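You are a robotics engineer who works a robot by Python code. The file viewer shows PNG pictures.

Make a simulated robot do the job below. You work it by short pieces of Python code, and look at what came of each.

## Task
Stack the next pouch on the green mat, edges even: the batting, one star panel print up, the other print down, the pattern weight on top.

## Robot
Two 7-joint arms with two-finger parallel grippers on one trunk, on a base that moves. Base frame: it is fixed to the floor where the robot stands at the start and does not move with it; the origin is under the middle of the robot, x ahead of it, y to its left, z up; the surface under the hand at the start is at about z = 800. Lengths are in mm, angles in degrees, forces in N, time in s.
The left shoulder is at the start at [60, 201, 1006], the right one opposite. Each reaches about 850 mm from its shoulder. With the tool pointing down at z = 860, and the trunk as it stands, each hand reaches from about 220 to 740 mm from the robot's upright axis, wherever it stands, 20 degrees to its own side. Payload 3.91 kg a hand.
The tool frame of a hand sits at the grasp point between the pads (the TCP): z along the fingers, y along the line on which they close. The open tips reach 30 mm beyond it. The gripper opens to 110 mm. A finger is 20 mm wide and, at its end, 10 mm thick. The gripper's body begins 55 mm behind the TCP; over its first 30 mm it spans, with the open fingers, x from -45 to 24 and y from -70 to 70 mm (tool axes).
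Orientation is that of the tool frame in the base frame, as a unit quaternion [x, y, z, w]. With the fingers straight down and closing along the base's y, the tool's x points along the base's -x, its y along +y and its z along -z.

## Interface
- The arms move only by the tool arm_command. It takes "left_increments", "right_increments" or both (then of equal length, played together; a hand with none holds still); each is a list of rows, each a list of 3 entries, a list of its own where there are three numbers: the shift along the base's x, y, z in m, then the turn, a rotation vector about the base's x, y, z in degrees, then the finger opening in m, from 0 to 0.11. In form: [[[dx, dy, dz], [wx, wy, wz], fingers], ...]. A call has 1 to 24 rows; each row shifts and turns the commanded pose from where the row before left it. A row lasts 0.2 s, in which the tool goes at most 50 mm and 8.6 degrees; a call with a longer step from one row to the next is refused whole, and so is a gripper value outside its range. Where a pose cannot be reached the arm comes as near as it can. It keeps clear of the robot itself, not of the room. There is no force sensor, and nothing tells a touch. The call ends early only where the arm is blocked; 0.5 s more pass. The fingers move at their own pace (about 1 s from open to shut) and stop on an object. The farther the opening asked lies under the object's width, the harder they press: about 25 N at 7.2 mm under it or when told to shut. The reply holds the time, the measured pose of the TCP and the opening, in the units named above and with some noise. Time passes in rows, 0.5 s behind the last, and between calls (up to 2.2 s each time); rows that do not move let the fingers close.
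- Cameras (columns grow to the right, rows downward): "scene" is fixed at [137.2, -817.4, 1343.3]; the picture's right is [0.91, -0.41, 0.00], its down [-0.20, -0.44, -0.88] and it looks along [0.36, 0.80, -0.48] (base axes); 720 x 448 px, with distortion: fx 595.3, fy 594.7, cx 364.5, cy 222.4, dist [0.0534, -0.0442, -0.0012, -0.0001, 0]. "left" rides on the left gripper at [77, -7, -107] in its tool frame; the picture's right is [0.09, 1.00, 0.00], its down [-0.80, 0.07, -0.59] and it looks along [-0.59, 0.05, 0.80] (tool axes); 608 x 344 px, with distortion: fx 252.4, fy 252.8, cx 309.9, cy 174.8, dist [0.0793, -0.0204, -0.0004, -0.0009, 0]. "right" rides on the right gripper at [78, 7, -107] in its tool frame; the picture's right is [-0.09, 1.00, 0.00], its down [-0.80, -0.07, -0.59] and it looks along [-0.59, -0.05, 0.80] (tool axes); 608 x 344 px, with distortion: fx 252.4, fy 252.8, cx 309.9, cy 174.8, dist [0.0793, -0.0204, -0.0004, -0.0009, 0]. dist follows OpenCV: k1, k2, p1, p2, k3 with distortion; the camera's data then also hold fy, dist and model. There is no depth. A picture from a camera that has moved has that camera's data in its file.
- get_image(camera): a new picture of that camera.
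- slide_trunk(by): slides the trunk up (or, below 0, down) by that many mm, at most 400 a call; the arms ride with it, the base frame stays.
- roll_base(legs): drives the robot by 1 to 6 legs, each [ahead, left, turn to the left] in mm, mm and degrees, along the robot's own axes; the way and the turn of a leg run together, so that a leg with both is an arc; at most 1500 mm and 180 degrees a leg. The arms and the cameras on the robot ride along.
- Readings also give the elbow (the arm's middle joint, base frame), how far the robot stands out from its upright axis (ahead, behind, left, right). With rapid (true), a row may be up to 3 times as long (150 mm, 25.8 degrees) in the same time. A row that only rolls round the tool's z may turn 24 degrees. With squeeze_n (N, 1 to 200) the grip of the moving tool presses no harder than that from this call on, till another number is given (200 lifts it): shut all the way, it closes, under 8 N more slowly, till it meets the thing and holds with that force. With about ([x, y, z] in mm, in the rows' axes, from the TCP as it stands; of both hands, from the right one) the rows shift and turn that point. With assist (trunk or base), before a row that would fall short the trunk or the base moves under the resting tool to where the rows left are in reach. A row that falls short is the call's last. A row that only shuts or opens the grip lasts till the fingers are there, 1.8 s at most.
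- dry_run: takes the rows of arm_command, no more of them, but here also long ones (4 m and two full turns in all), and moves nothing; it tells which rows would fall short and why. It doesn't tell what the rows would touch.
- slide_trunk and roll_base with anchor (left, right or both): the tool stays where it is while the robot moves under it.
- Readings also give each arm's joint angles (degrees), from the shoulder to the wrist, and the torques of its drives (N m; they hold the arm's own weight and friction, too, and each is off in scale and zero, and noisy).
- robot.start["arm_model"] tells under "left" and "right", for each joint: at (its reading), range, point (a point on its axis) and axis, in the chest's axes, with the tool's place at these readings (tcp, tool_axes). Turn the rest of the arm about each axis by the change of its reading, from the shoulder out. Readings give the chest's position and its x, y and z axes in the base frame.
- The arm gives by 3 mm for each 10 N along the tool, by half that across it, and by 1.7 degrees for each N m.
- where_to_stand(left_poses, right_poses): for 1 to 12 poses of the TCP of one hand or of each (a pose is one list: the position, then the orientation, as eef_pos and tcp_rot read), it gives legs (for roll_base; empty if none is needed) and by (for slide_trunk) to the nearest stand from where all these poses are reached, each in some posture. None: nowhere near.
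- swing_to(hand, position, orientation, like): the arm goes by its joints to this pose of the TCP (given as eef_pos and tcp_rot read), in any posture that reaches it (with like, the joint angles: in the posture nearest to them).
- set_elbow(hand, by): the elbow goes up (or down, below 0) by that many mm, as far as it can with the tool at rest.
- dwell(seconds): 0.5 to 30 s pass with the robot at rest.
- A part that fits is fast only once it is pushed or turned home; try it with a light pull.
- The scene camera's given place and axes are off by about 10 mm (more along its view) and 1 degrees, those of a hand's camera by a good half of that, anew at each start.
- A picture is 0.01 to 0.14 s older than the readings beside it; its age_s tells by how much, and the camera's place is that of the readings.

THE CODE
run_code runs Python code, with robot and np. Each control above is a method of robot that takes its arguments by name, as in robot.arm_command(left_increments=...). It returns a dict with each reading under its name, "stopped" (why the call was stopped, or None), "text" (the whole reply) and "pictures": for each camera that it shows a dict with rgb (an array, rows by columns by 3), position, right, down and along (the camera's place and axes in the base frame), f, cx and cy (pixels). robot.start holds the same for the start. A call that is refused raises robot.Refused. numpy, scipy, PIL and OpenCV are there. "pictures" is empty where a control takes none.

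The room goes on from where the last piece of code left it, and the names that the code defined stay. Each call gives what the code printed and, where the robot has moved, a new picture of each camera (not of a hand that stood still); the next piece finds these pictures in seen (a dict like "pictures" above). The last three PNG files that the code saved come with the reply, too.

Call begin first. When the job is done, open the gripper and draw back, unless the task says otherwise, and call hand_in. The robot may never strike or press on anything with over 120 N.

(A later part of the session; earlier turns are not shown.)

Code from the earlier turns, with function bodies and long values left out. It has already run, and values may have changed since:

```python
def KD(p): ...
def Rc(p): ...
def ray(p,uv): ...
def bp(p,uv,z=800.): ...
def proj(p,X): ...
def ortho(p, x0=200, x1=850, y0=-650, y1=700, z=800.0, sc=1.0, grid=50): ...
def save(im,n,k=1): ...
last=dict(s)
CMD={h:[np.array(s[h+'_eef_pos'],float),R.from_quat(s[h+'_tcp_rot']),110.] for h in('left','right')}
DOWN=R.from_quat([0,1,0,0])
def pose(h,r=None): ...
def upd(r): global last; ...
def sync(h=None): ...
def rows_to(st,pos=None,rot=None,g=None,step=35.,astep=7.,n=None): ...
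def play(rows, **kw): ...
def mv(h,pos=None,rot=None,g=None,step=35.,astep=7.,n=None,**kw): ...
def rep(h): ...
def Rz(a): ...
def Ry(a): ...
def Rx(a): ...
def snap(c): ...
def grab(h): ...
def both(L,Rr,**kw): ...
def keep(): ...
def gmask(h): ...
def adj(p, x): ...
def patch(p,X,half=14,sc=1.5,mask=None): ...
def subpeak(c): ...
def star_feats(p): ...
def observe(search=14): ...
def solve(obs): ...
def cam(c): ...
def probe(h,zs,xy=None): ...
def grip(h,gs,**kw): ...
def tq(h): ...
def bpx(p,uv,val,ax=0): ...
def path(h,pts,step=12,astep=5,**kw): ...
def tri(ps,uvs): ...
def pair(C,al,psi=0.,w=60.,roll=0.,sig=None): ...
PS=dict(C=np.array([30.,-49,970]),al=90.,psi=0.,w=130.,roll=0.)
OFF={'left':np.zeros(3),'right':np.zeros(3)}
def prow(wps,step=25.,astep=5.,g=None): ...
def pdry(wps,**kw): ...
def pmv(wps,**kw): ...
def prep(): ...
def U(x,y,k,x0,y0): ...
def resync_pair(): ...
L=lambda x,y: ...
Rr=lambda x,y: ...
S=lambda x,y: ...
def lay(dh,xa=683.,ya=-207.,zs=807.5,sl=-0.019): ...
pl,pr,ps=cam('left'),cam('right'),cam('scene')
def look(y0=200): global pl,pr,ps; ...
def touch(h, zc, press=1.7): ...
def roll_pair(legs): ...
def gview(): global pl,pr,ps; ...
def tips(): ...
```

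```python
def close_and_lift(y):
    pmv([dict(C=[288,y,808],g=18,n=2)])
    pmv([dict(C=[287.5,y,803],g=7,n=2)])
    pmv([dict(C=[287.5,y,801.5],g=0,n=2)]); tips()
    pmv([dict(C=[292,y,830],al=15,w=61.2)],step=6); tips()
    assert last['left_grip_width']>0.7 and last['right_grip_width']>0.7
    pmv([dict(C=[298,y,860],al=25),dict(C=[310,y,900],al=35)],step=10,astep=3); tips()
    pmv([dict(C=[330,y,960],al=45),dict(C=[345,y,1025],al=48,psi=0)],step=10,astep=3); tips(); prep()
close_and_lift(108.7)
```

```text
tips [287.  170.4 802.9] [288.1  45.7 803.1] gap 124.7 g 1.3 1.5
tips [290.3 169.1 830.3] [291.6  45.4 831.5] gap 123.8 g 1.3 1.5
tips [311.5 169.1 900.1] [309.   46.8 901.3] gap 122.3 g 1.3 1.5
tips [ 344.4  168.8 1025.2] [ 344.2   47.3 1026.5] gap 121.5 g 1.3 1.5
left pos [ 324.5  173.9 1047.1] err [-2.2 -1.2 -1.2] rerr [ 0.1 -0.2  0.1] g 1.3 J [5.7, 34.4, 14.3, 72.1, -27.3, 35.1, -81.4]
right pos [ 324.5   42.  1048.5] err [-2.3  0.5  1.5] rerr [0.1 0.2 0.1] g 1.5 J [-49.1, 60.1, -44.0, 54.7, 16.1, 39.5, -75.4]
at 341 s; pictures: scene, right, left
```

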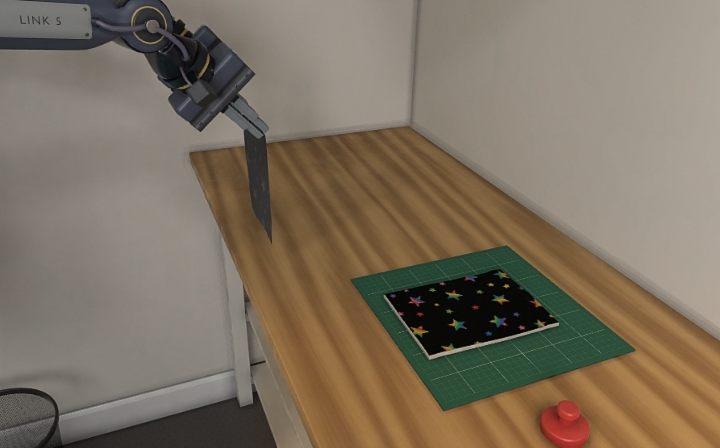

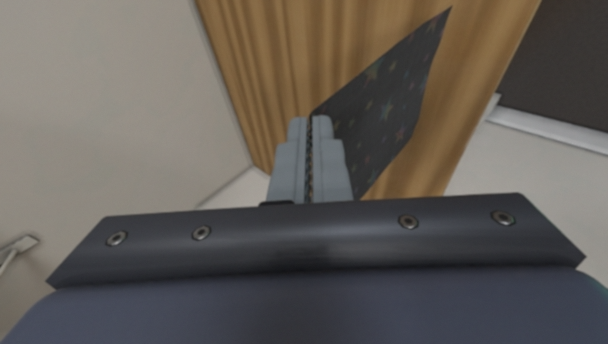

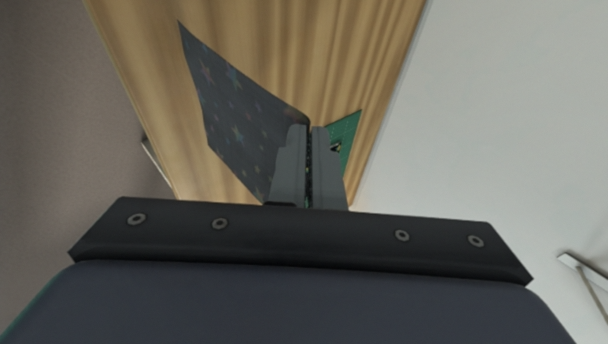

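```python
pmv([dict(w=62.0,n=1)])
roll_pair([[200,0,0]])
pmv([dict(C=[370,80,1020],al=80,psi=0)],step=15,astep=3); tips()
roll_pair([[155,0,0]])
pmv([dict(C=[310,80,1010],al=90,psi=0)],step=15,astep=3); upd(robot.dwell(seconds=1.5)); tips(); prep()
pdry([dict(C=[310,80,995]),dict(C=[390,80,955],al=100),dict(C=[460,80,880],al=112),dict(C=[497,80,815],al=122),dict(C=[530,80,835])],step=25,astep=6)
```

```text
[-163.4, -34.0, -0.0]
{'C': array([ 547.05,  107.15, 1025.  ]), 'al': 48, 'psi': -0.12493132810385577, 'w': 62.0, 'roll': 0.0}
left pos [ 526.6  173.8 1045.7] err [-2.3 -0.6 -2.6] rerr [ 0.1 -0.2  0.2] g 1.3 J [5.7, 34.4, 14.3, 72.1, -27.3, 35.0, -81.4]
right pos [ 526.5   39.1 1046.4] err [-2.2 -0.1 -0.6] rerr [ 0.2 -0.   0.1] g 1.5 J [-49.0, 60.1, -43.9, 54.7, 16.1, 39.4, -75.5]
tips [ 369.   140.7 1021.4] [ 367.2   16.  1020.1] gap 124.7 g 1.3 1.5
[-2.0, -37.6, -0.3]
{'C': array([ 529.2,   81.1, 1020. ]), 'al': 80, 'psi': 0.09386572791431748, 'w': 62.0, 'roll': 0.0}
left pos [ 522.1  146.1 1048.4] err [-3.4 -2.2 -2. ] rerr [ 0.2 -0.3 -0.2] g 1.3 J [1.9, 23.1, 15.4, 82.0, -19.2, 68.6, -74.9]
right pos [ 522.4   12.6 1049.9] err [-3.4 -0.5  0.8] rerr [ 0.1  0.4 -0.4] g 1.5 J [-55.3, 45.7, -40.6, 68.9, 15.9, 69.0, -72.0]
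tips [ 306.2  139.2 1010.6] [ 306.2   15.  1010.4] gap 124.2 g 1.3 1.5
left pos [ 306.2  144.2 1040.2] err [-5.3 -3.  -0.6] rerr [ 0.4 -0.  -0.4] g 1.3 J [2.6, -6.2, 16.6, 116.3, -8.9, 72.3, -73.4]
right pos [ 306.4    9.8 1039.9] err [-5.2 -2.2  0.4] rerr [ 0.1  0.4 -0.4] g 1.5 J [-81.9, 24.4, -43.0, 103.4, 9.9, 65.5, -53.7]
15 every row is in reach
at 354 s; pictures: scene, right, left
```

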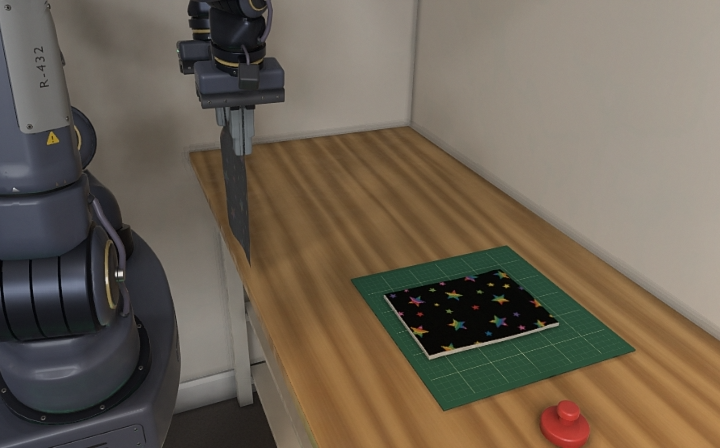

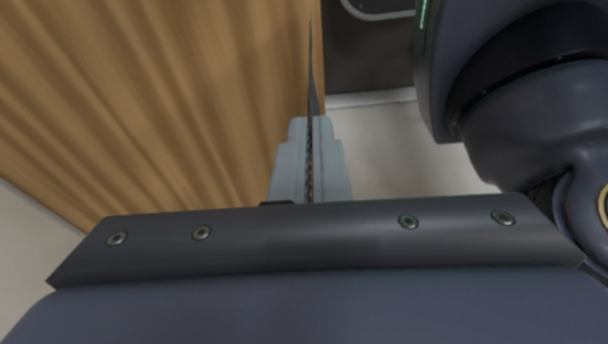

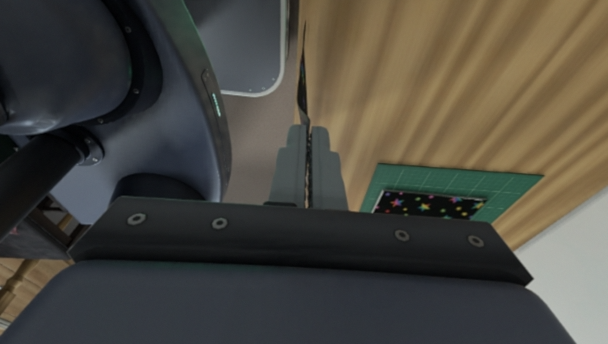

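```python
def rebase():
    # make the pair model agree with the readings, without moving
    t={h:pose(h)[0]+pose(h)[1].apply([0,0,30]) for h in CMD}
    d=t['left']-t['right']; PS['C']=(t['left']+t['right'])/2; PS['psi']=float(np.degrees(np.arctan2(-d[0],d[1]))); PS['w']=float(np.hypot(d[0],d[1])/2)
    T=pair(**PS)
    for h in CMD:
        OFF[h]=np.zeros(3); CMD[h][0]=T[h][0].copy(); CMD[h][1]=T[h][1]
    print(PS)
rebase()
def layf(dha,xa=307.,y=78.,zs=800.5): return [dict(C=[xa+d,y,zs+h],al=a) for d,h,a in dha]
pmv(layf([(0,197,90),(15,192,90),(35,185,92),(55,174,95),(80,155,99)]),step=4,astep=2); tips()
save(cam('scene')['rgb'][100:320,160:440],'b',4)
```

```text
{'C': array([ 306.21593284,   77.12523504, 1010.48973989]), 'al': 90, 'psi': 0.031044708840791545, 'w': 62.084993004499246, 'roll': 0.0}
tips [388.1 139.4 954.3] [389.3  17.6 955.7] gap 121.8 g 1.3 1.5
at 361 s; pictures: scene, right, left, b.png
```

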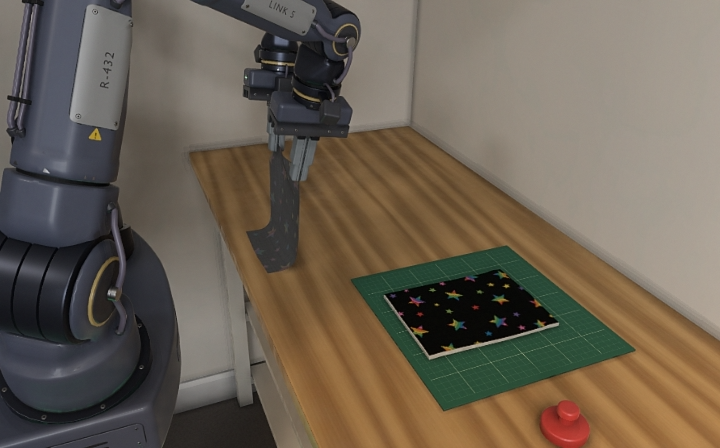

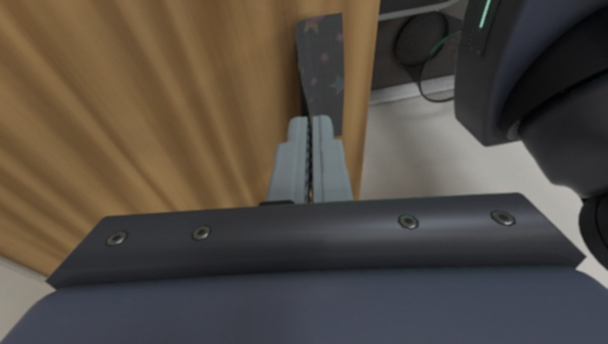

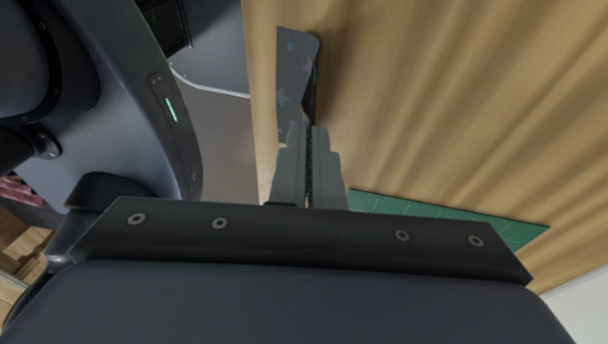

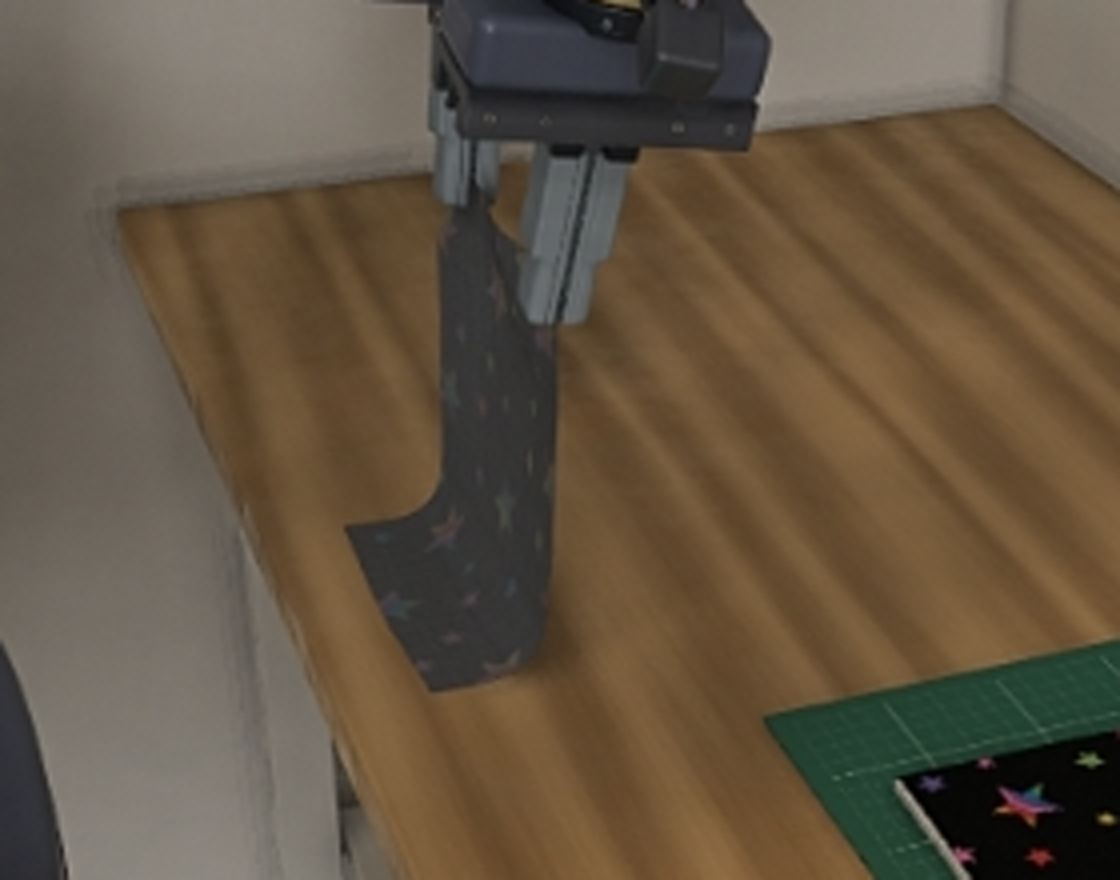

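```python
print(bp(cam('scene'),[U(345,526,4,160,100),U(432,692,4,160,100)],800.5).round(1))
W=layf([(100,112,106),(140,68,114),(172,33,120),(185,14,122)],xa=324)
pdry(W+[dict(C=[530,78,822]),dict(C=[540,78,850],al=115)],step=15,astep=4)
```

```text
[[329.  152.9 800.5]
 [329.9   4.6 800.5]]
18 every row is in reach
at 361 s; pictures: scene
```

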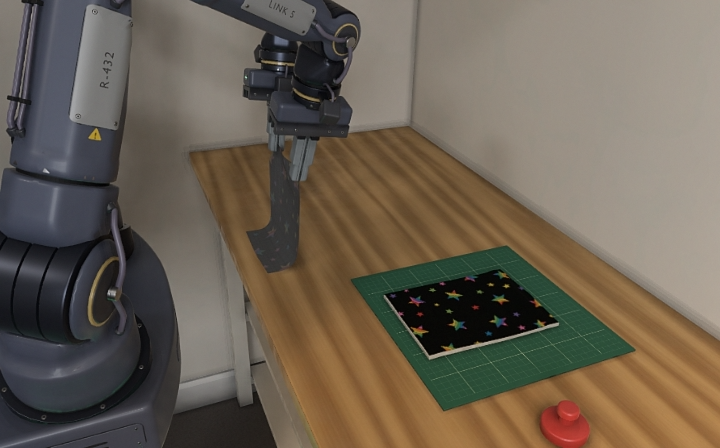

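```python
pmv([dict(w=62.8,n=1)]+layf([(100,112,106),(140,68,114),(172,33,120),(187,13,122)],xa=326),step=5,astep=2); tips(); prep()
save(cam('scene')['rgb'][140:320,200:480],'b',4)
```

```text
tips [514.8 141.7 812.5] [513.7  15.3 815.1] gap 126.4 g 1.3 1.5
left pos [530.4 146.8 837.6] err [ 1.8  0.8 -1. ] rerr [ 0.1 -0.1 -0.3] g 1.3 J [5.2, 62.6, 8.7, 55.3, -14.5, 94.3, -77.6]
right pos [529.4  10.1 840.1] err [0.7 0.1 1.5] rerr [-0.3  0.2 -0.4] g 1.5 J [-27.8, 80.1, -28.1, 37.9, 28.3, 99.0, -71.5]
at 370 s; pictures: scene, right, left, b.png
```

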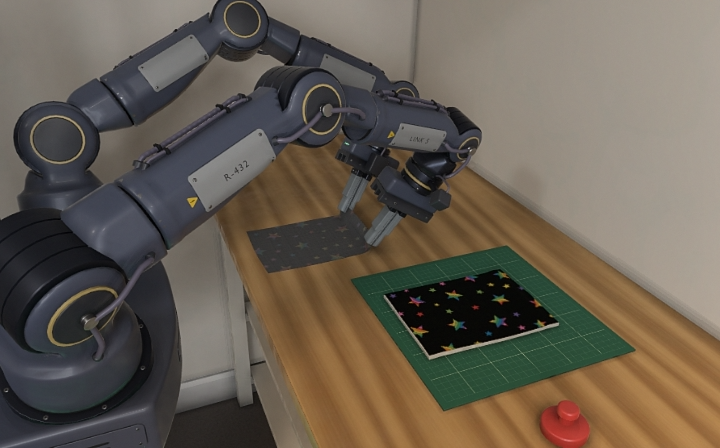

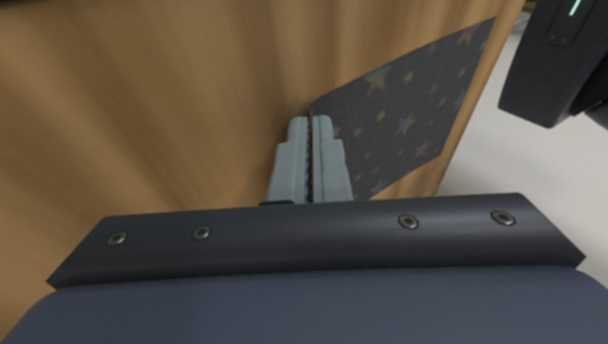

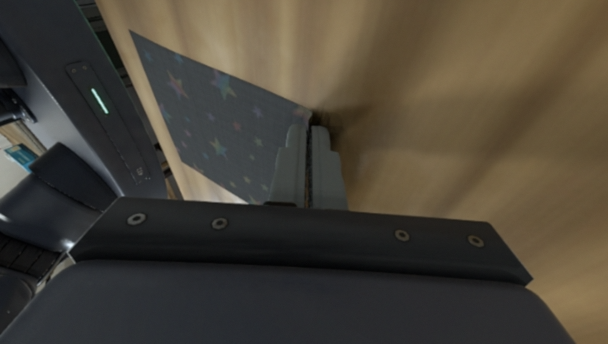

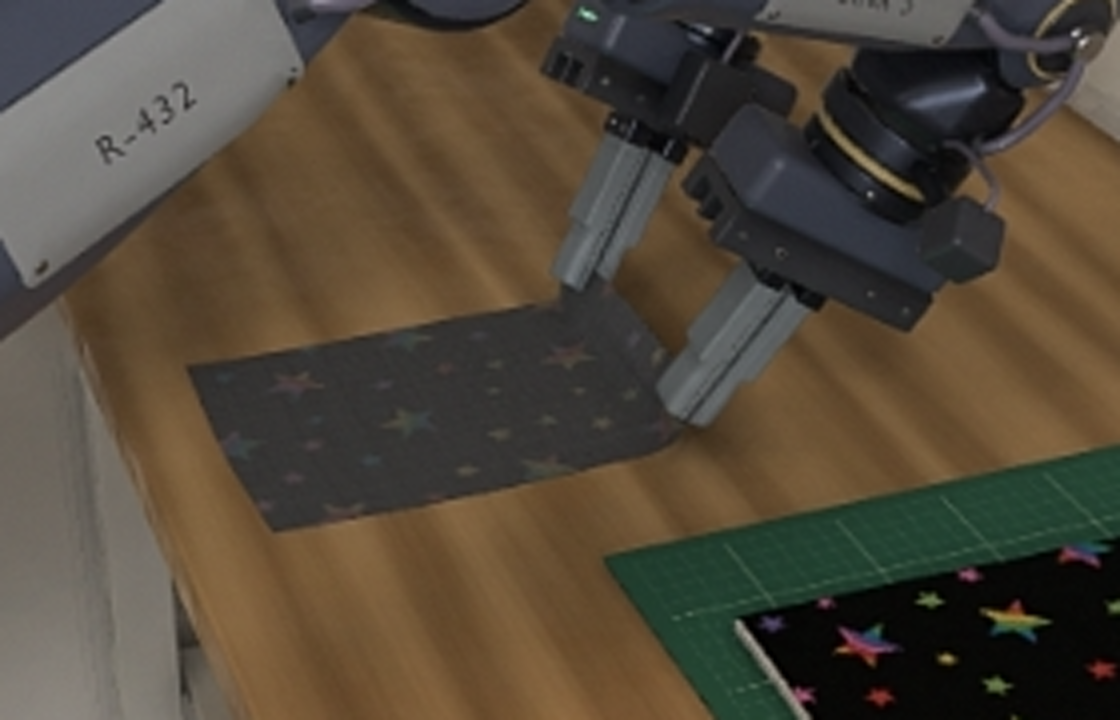

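```python
pmv([dict(C=PS['C']+[0,0,1],g=9,n=4)])
pmv([dict(C=PS['C']+[10,0,5]),dict(C=PS['C']+[24,0,16],al=119),dict(C=PS['C']+[26,0,45],al=112)],step=4,astep=2); tips()
save(cam('scene')['rgb'][140:320,200:480],'b',4)
pmv([dict(C=[480,60,930],al=95,w=90)],step=20,g=30)
both(([400,80,930],DOWN,100),([430,-230,1020],Rz(90)*DOWN,30))
save(ortho(cam('left'),280,560,-40,200,z=800.5,sc=3),'a')
```

```text
tips [540.3 141.4 858. ] [540.5  16.4 860.3] gap 124.9 g 9.5 9.1
at 380 s; pictures: scene, right, left, b.png, a.png
```

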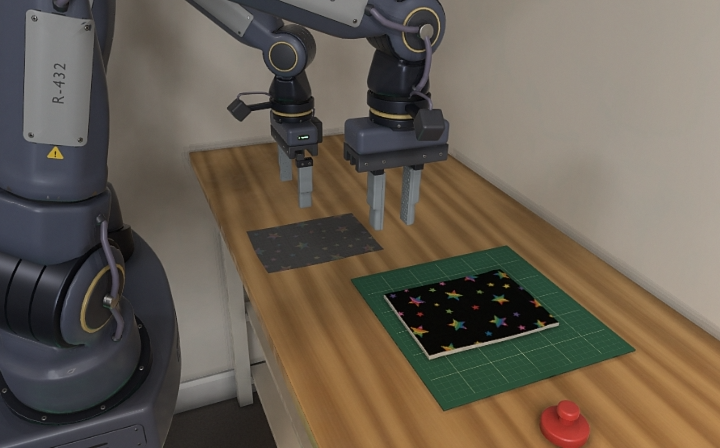

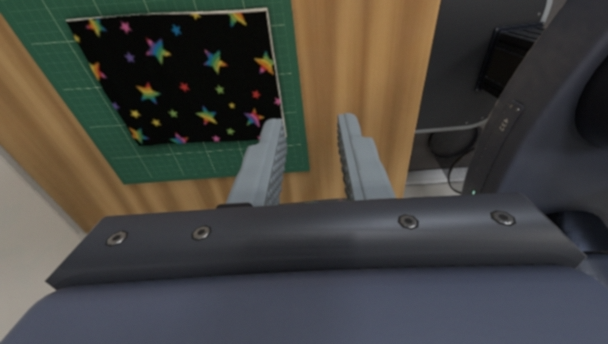

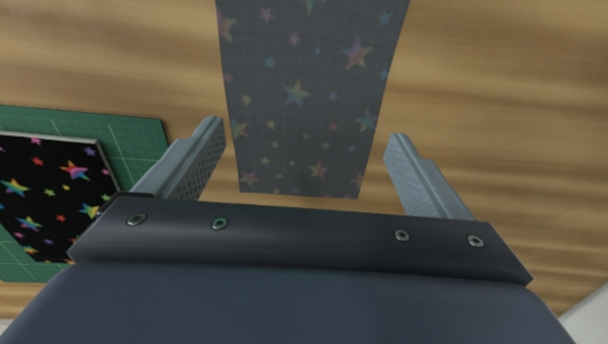

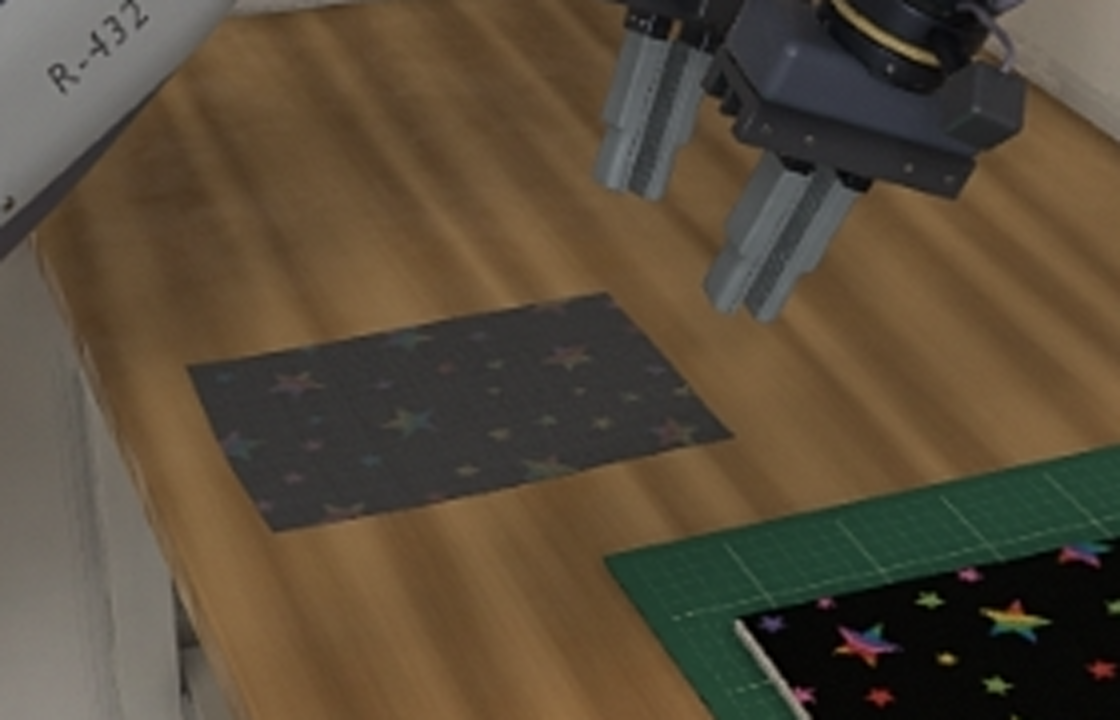

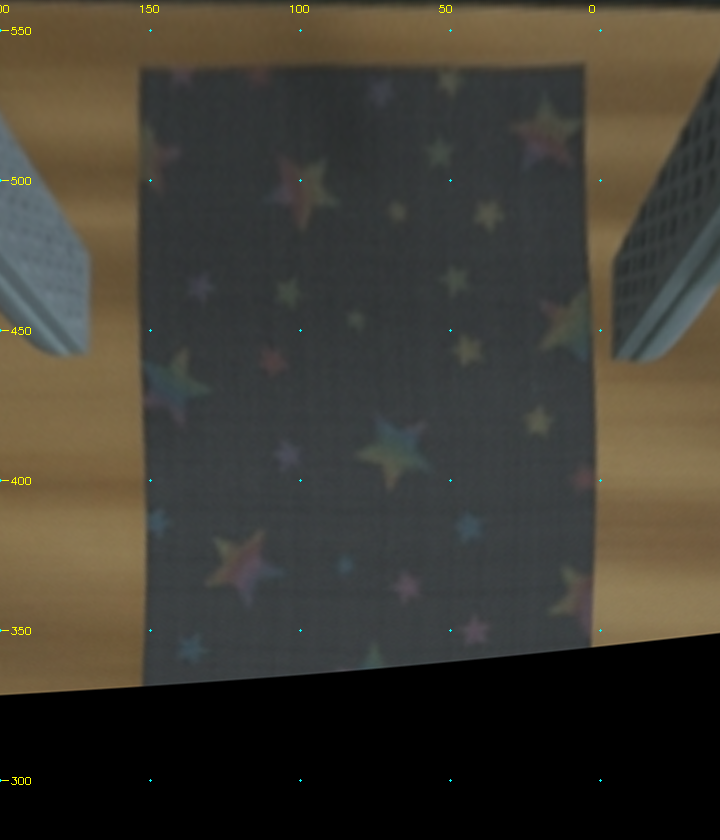

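```python
mv('left',[363,77.5,870],DOWN,100); rep('left')
touch('left',830.8)
mv('left',CMD['left'][0]+[-57,0,0],step=4); tq('left')
mv('left',CMD['left'][0]+[0,0,40],step=10)
save(ortho(cam('left'),220,430,-40,190,z=800.5,sc=3),'a')
```

```text
left pos [366.9  76.2 868.4] err [ 3.9 -1.3 -1.6] rerr [ 0.1 -0.  -0.6] g 100.5 J [-26.2, 28.1, -8.5, 119.9, -23.4, 41.2, 36.8]
831.5 [ 2.6 -0.8 -0.7] [-0.  -0.  -0.6] [-3.31, -9.96, 1.33, -2.36, -0.03, -0.07, 0.05] 100.4
830.3 [ 2.7 -0.7  0.4] [-0.  -0.  -0.6] [-2.86, -8.99, 0.95, -1.97, -0.07, -0.19, -0.02] 100.4
offset -1.2333333333332728 dT 1.1500000000000004
left [308.6, 76.2, 830.6] [-2.84, -7.63, 0.76, -1.25, 0.03, 0.18, 0.03] 100.5
at 389 s; pictures: scene, left, a.png
```

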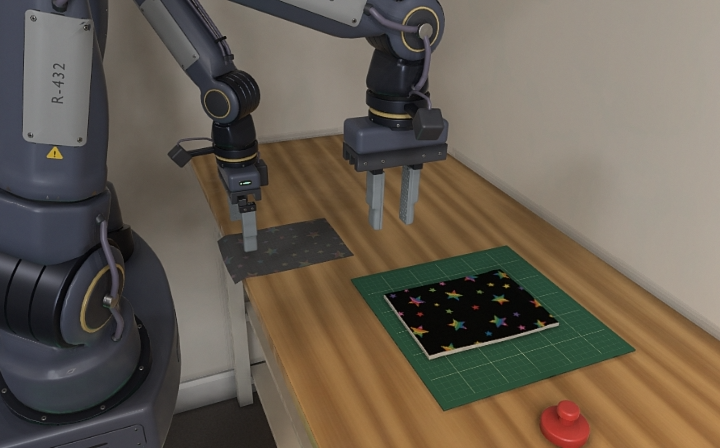

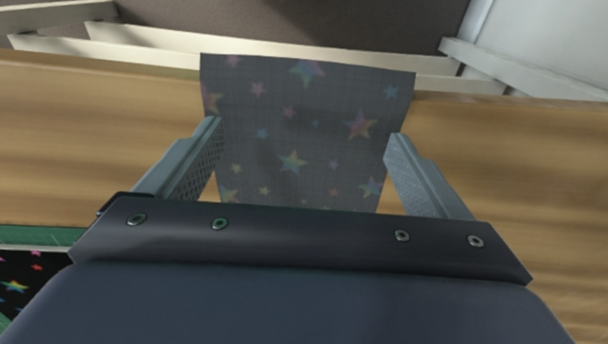

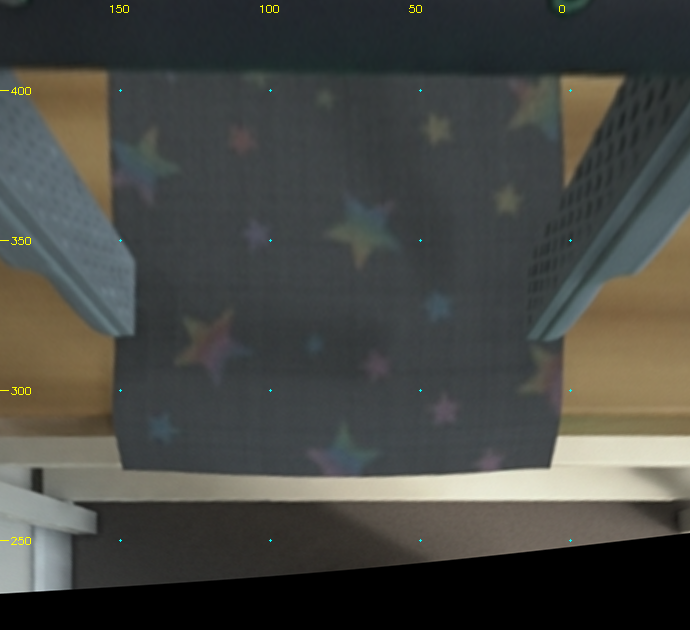

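```python
pl,ps=cam('left'),cam('scene')
save(ps['rgb'][210:300,200:300],'b',8); save(pl['rgb'][30:130,180:440],'a',5)
```

```text
at 389 s; pictures: b.png, a.png
```

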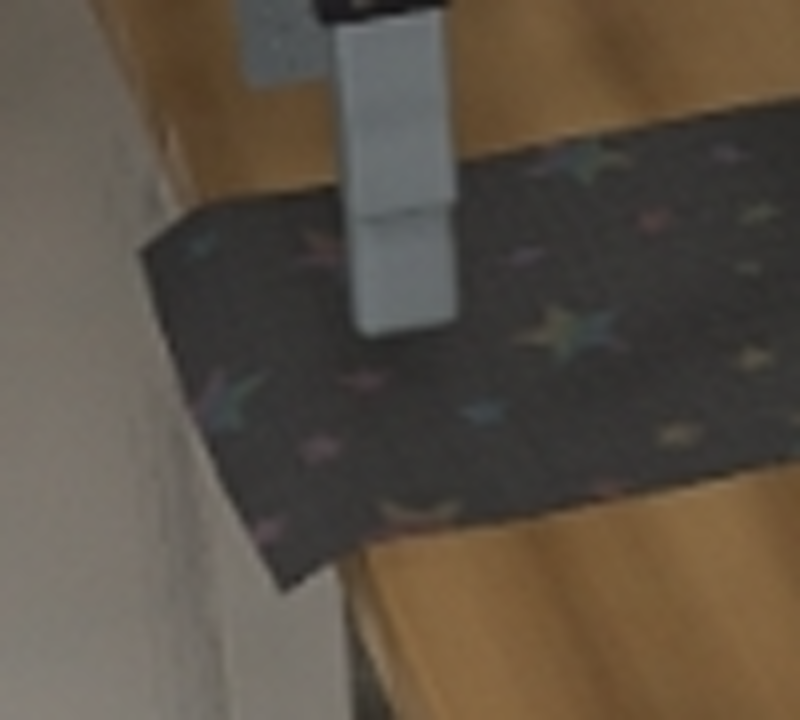

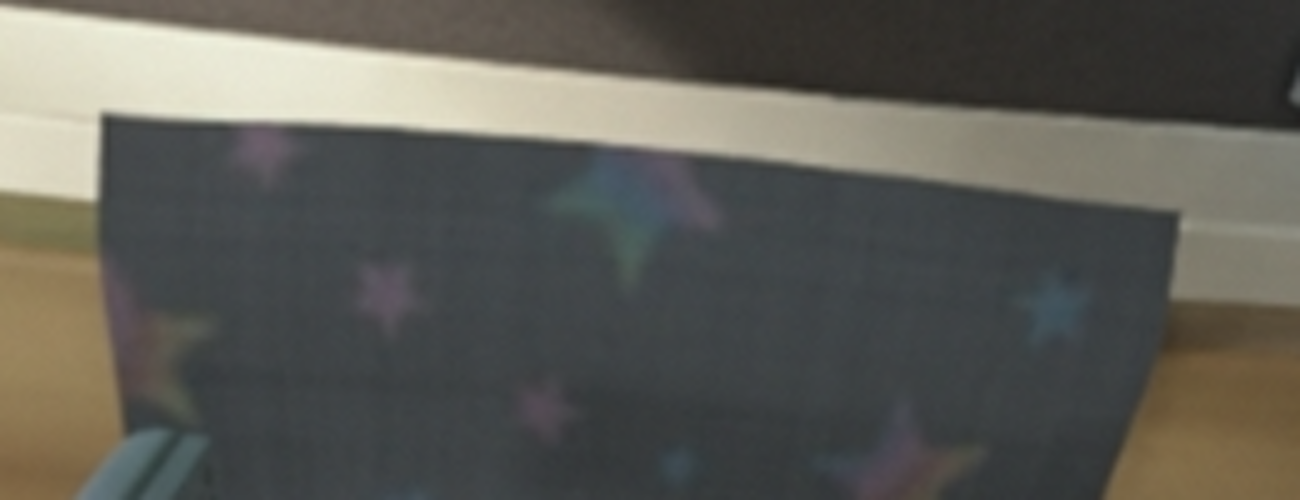

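```python
print('L',tri([pl,ps],[U(1181,213,5,180,30),U(140,251,8,200,210)]))
print('R',tri([pl,ps],[U(102,113,5,180,30),U(283,596,8,200,210)]))
mv('left',[380,130,980],DOWN,30)
T=pair([420,-20,970],90,w=130)
both((*T['left'],30),(*T['right'],30)); PS.update(C=np.array([420,-20,970.]),al=90.,psi=0.,w=130.)
pmv([dict(C=[380,50,990],w=64)]); prep()
roll_pair([[-355,0,0]])
pmv([dict(C=[180,77,930],al=50,psi=0),dict(C=[230,77,840],al=28)],step=18,astep=4); prep()
pmv([dict(C=[245,77,798],al=20)],step=12,astep=3); prep(); rebase()
pmv([dict(C=[252,77.5,797],al=20,w=62,psi=0)],step=4); prep(); tips(); gview()
```

```text
L (array([276.1, 153.6, 790.3]), [0.2, 0.2])
R (array([275.9,   3.8, 792.1]), [0.0, 0.0])
left pos [ 383.7  120.4 1018.1] err [ 3.7  1.2 -1.4] rerr [-0.1 -0.2 -0.4] g 30.7 J [-10.6, 9.0, 4.3, 106.7, -11.4, 67.3, -70.9]
right pos [ 382.3  -19.7 1021.2] err [ 2.3 -0.5  1.7] rerr [-0.2  0.4 -0.2] g 30.4 J [-68.6, 30.8, -43.0, 96.8, 12.8, 65.6, -66.6]
[-359.4, -38.3, -0.0]
{'C': array([ 24.1,  50.6, 990. ]), 'al': 90.0, 'psi': 0.0736002488576479, 'w': 64, 'roll': 0.0}
left pos [  27.2  119.8 1018.9] err [ 3.2 -0.  -0.6] rerr [-0.1 -0.  -0.3] g 30.7 J [-10.6, 9.1, 4.3, 106.6, -11.4, 67.3, -70.8]
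right pos [  27.   -17.9 1020. ] err [2.8 0.7 0.5] rerr [-0.2  0.4 -0.3] g 30.4 J [-68.5, 30.9, -43.0, 96.9, 12.8, 65.5, -66.6]
left pos [206.2 146.6 853.7] err [ 2.3  0.4 -0.2] rerr [ 0.5 -0.2 -0.2] g 30.7 J [-25.5, 51.0, -38.7, 119.2, -20.0, -49.3, -69.6]
right pos [206.6  10.4 854.8] err [2.7 2.6 0.9] rerr [ 0.2  0.4 -0.4] g 30.4 J [-63.7, 71.9, -44.8, 106.2, 16.0, -29.5, -62.3]
left pos [219.9 146.5 808.1] err [ 2.7  0.3 -0. ] rerr [ 0.2  0.2 -0.1] g 30.7 J [-18.6, 63.2, -34.3, 114.8, -13.3, -65.2, -74.5]
right pos [219.5   6.8 809.3] err [ 2.3 -1.   1.2] rerr [ 0.3  0.4 -0.3] g 30.4 J [-61.4, 84.4, -44.3, 102.4, 23.9, -42.2, -62.1]
{'C': array([247.41754001,  76.58810956, 798.4533469 ]), 'al': 20, 'psi': -0.1819169283685678, 'w': 64.67943389819936, 'roll': 0.0}
left pos [223.1 143.5 805.8] err [-1.1 -1.2 -1.3] rerr [ 0.2  0.1 -0.1] g 30.7 J [-18.6, 63.5, -34.2, 113.8, -13.2, -64.5, -74.3]
right pos [223.7  12.3 807.4] err [-0.5  2.   0.3] rerr [ 0.3  0.4 -0.3] g 30.4 J [-61.2, 84.8, -44.4, 101.1, 24.4, -41.3, -62.4]
tips [250.8 138.3 795.6] [251.4  17.4 797.1] gap 120.9 g 30.7 30.4
at 404 s; pictures: scene, right, left, a.png, b.png
```

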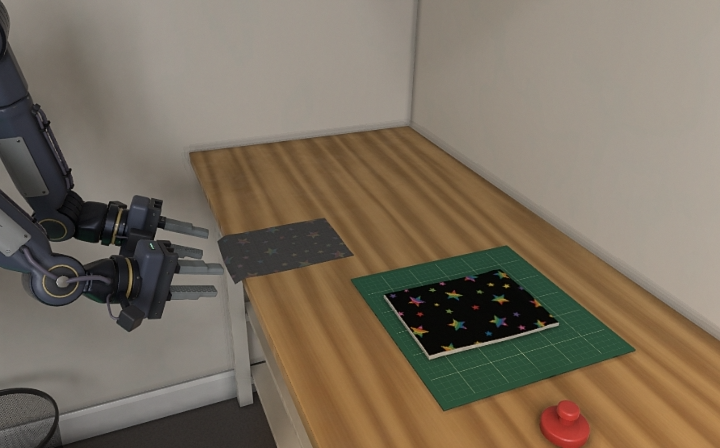

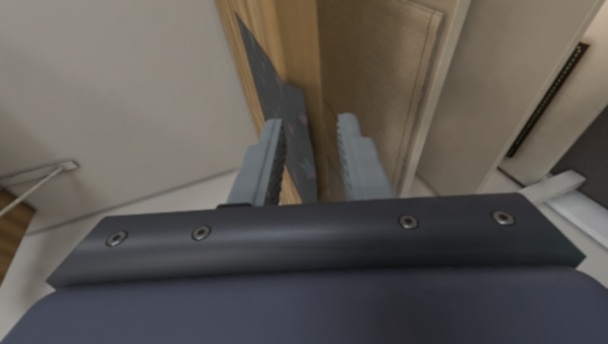

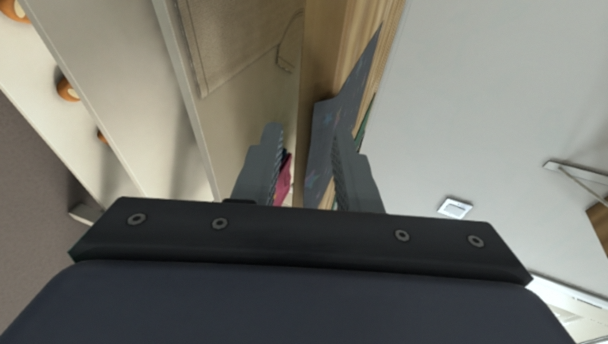

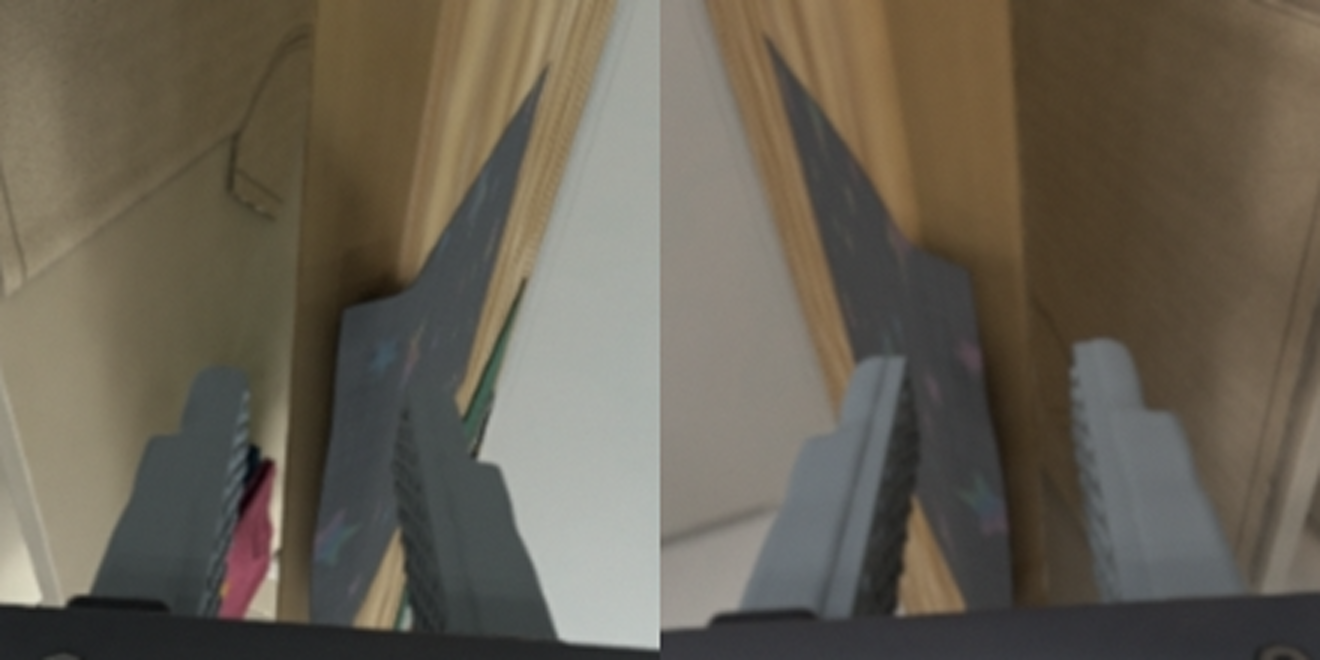

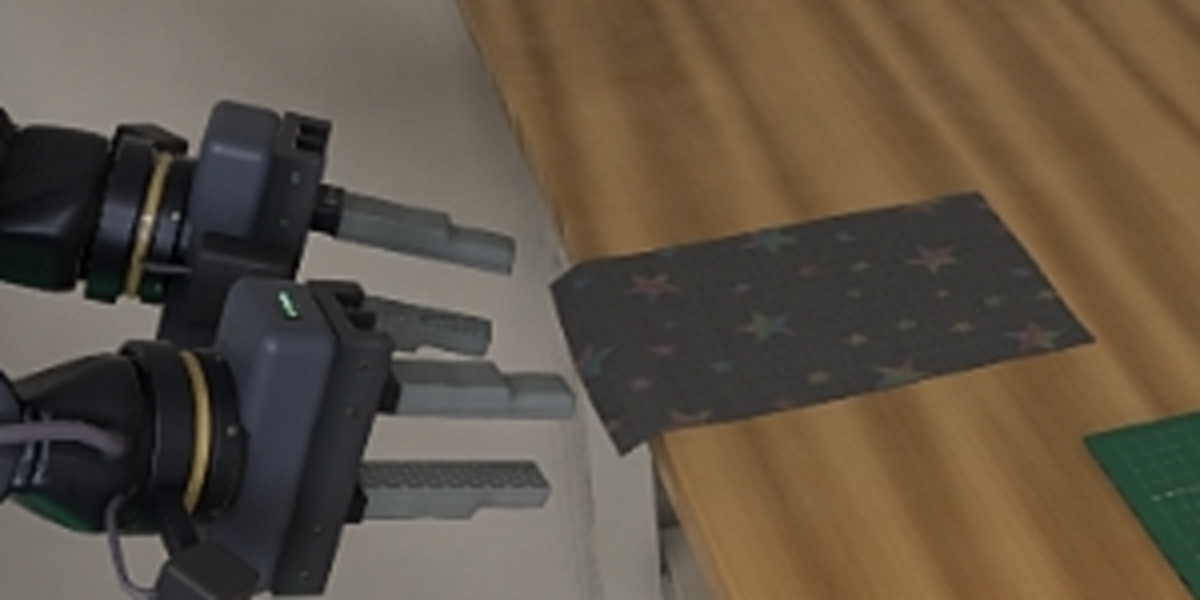

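```python
OFF['left']=np.array([1.0,1.0,1.0]); OFF['right']=np.array([0.5,-1.3,0])
Y=78.0
pmv([dict(C=[286,Y,797],al=20)],step=6); tips()
pmv([dict(C=[290,Y,800],al=10)],step=4,astep=3); tips()
pmv([dict(C=[288.5,Y,814],al=10)],step=3); tips(); gview()
```

```text
tips [287.1 140.1 796.4] [286.   15.7 797. ] gap 124.4 g 30.7 30.4
tips [291.2 141.8 799.8] [290.5  15.8 800.6] gap 126.0 g 30.7 30.4
tips [289.5 142.3 813.6] [289.1  16.7 814.4] gap 125.6 g 30.7 30.4
at 408 s; pictures: scene, right, left, a.png, b.png
```

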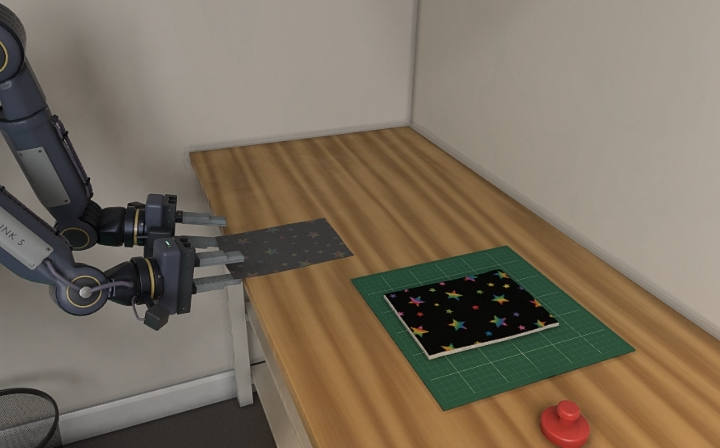

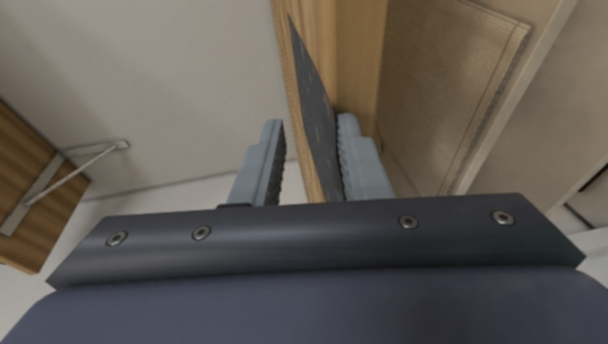

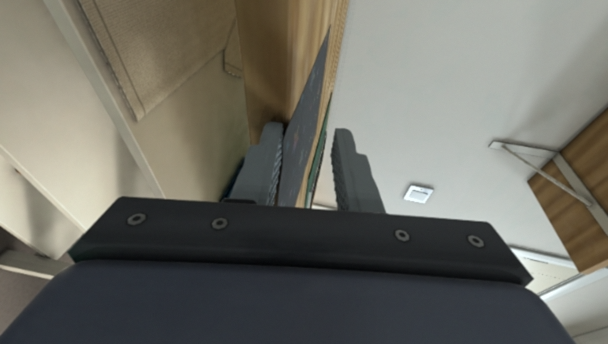

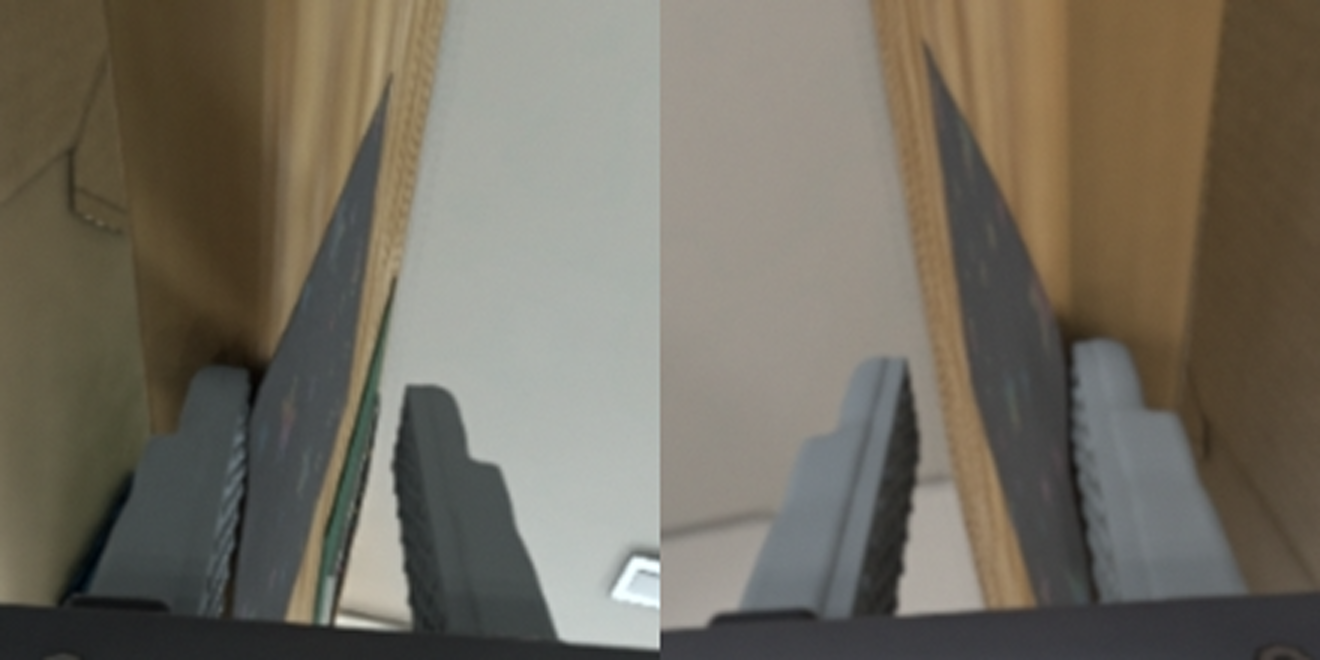

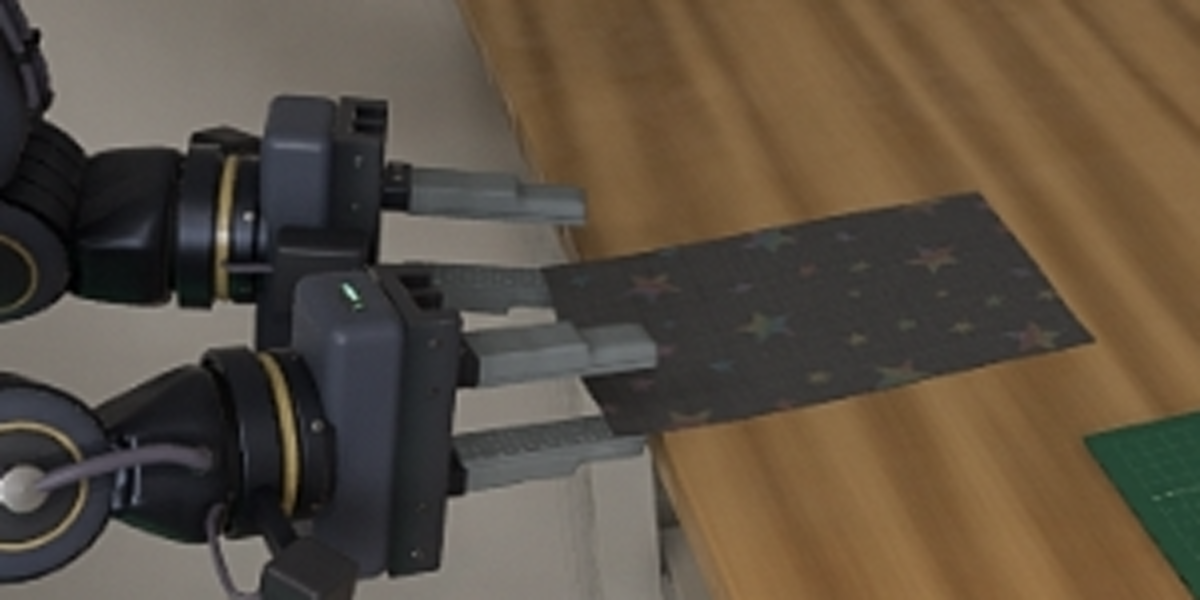

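```python
close_and_lift(Y)
pmv([dict(C=[330,-38,1035],w=61.6)],step=15); tips()
roll_pair([[270,-170,0]]); tips()
```

```text
tips [289.  140.3 800.5] [287.6  17.6 801.6] gap 122.8 g 1.4 1.5
tips [292.4 139.2 828.2] [292.6  16.6 830.4] gap 122.7 g 1.4 1.5
tips [312.6 140.6 899.5] [311.2  17.7 901.1] gap 122.9 g 1.4 1.5
tips [ 346.2  140.3 1023.7] [ 345.    17.5 1024.7] gap 122.8 g 1.4 1.5
left pos [ 326.5  145.4 1045.7] err [ 0.3 -0.  -2.3] rerr [0.2 0.1 0.1] g 1.4 J [1.9, 35.2, 13.3, 73.0, -30.5, 34.7, -76.0]
right pos [ 325.4   12.4 1046.8] err [-0.3  2.1 -0.2] rerr [-0.1  0.5 -0.2] g 1.5 J [-43.8, 54.3, -32.6, 59.0, 1.7, 37.0, -70.5]
tips [ 331.5   23.2 1032.8] [ 330.7  -98.4 1035.8] gap 121.6 g 1.4 1.5
[-86.8, -207.7, 0.1]
{'C': array([ 602.15, -203.95, 1035.  ]), 'al': 48, 'psi': 0.09298514600680571, 'w': 61.6, 'roll': 0.0}
left pos [ 584.  -137.2 1054.8] err [ 0.7 -1.  -3.2] rerr [0.2 0.1 0. ] g 1.4 J [-15.5, 38.2, 6.1, 72.9, -37.8, 36.1, -58.1]
right pos [ 583.2 -269.9 1056.6] err [ 0.2  2.2 -0.4] rerr [ 0.1  0.5 -0.3] g 1.5 J [-36.4, 40.6, -29.9, 72.9, 2.1, 32.2, -82.9]
tips [ 603.7 -142.3 1032.8] [ 602.8 -264.7 1034.5] gap 122.5 g 1.4 1.5
at 423 s; pictures: scene, right, left
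```

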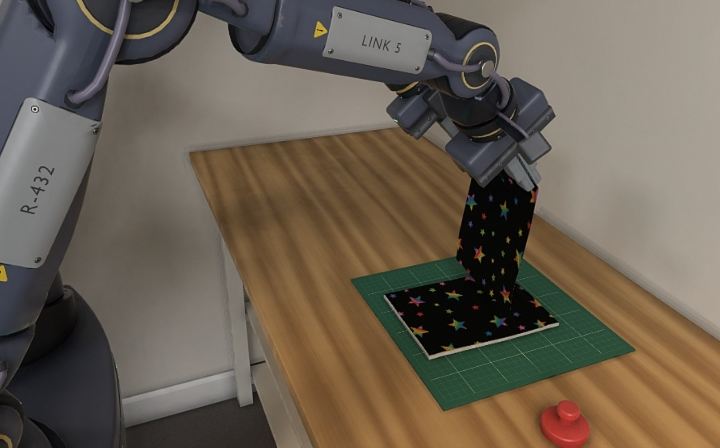

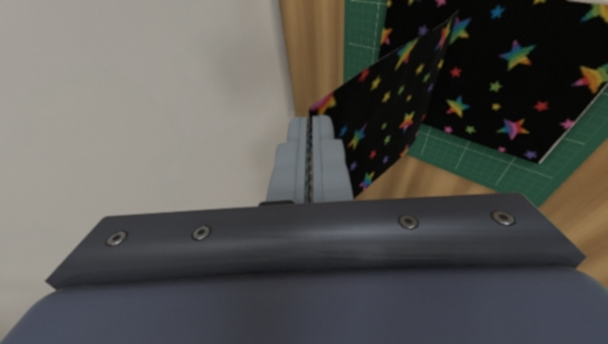

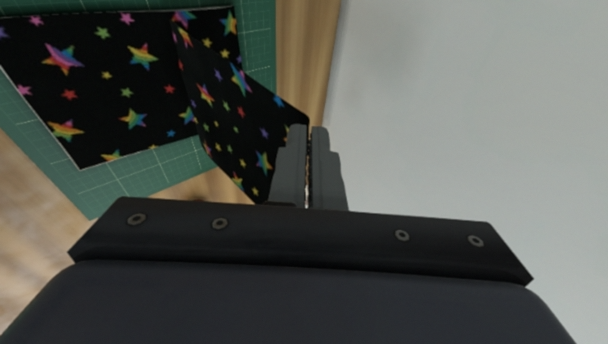

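```python
OFF['left']=OFF['left']+[0,0.3,1.5]
pmv([dict(C=[695,-208,1020],psi=-1.0)],step=10); upd(robot.dwell(seconds=2)); tips(); prep()
pl,pr,ps=cam('left'),cam('right'),cam('scene')
def br(im,g=0.6): return (255*(im/255.)**g).astype(np.uint8)
save(br(pl['rgb'][0:220,40:340]),'a',4);save(br(pr['rgb'][0:220,290:590]),'b',4);save(br(ps['rgb'][220:380,360:620]),'c',5)
```

```text
tips [ 697.8 -146.9 1021.4] [ 694.3 -269.1 1019.5] gap 122.2 g 1.4 1.5
left pos [ 678.1 -141.4 1043.3] err [ 0.7 -1.8 -1.2] rerr [-0.  -0.1  0.1] g 1.4 J [-11.7, 56.3, 11.4, 42.9, -33.7, 45.5, -71.5]
right pos [ 674.7 -273.8 1041.7] err [ 0.1  2.  -0.3] rerr [-0.2  0.7 -0.2] g 1.5 J [-24.6, 56.3, -24.8, 44.6, 4.7, 42.8, -84.9]
at 429 s; pictures: scene, right, left, a.png, b.png, c.png
```

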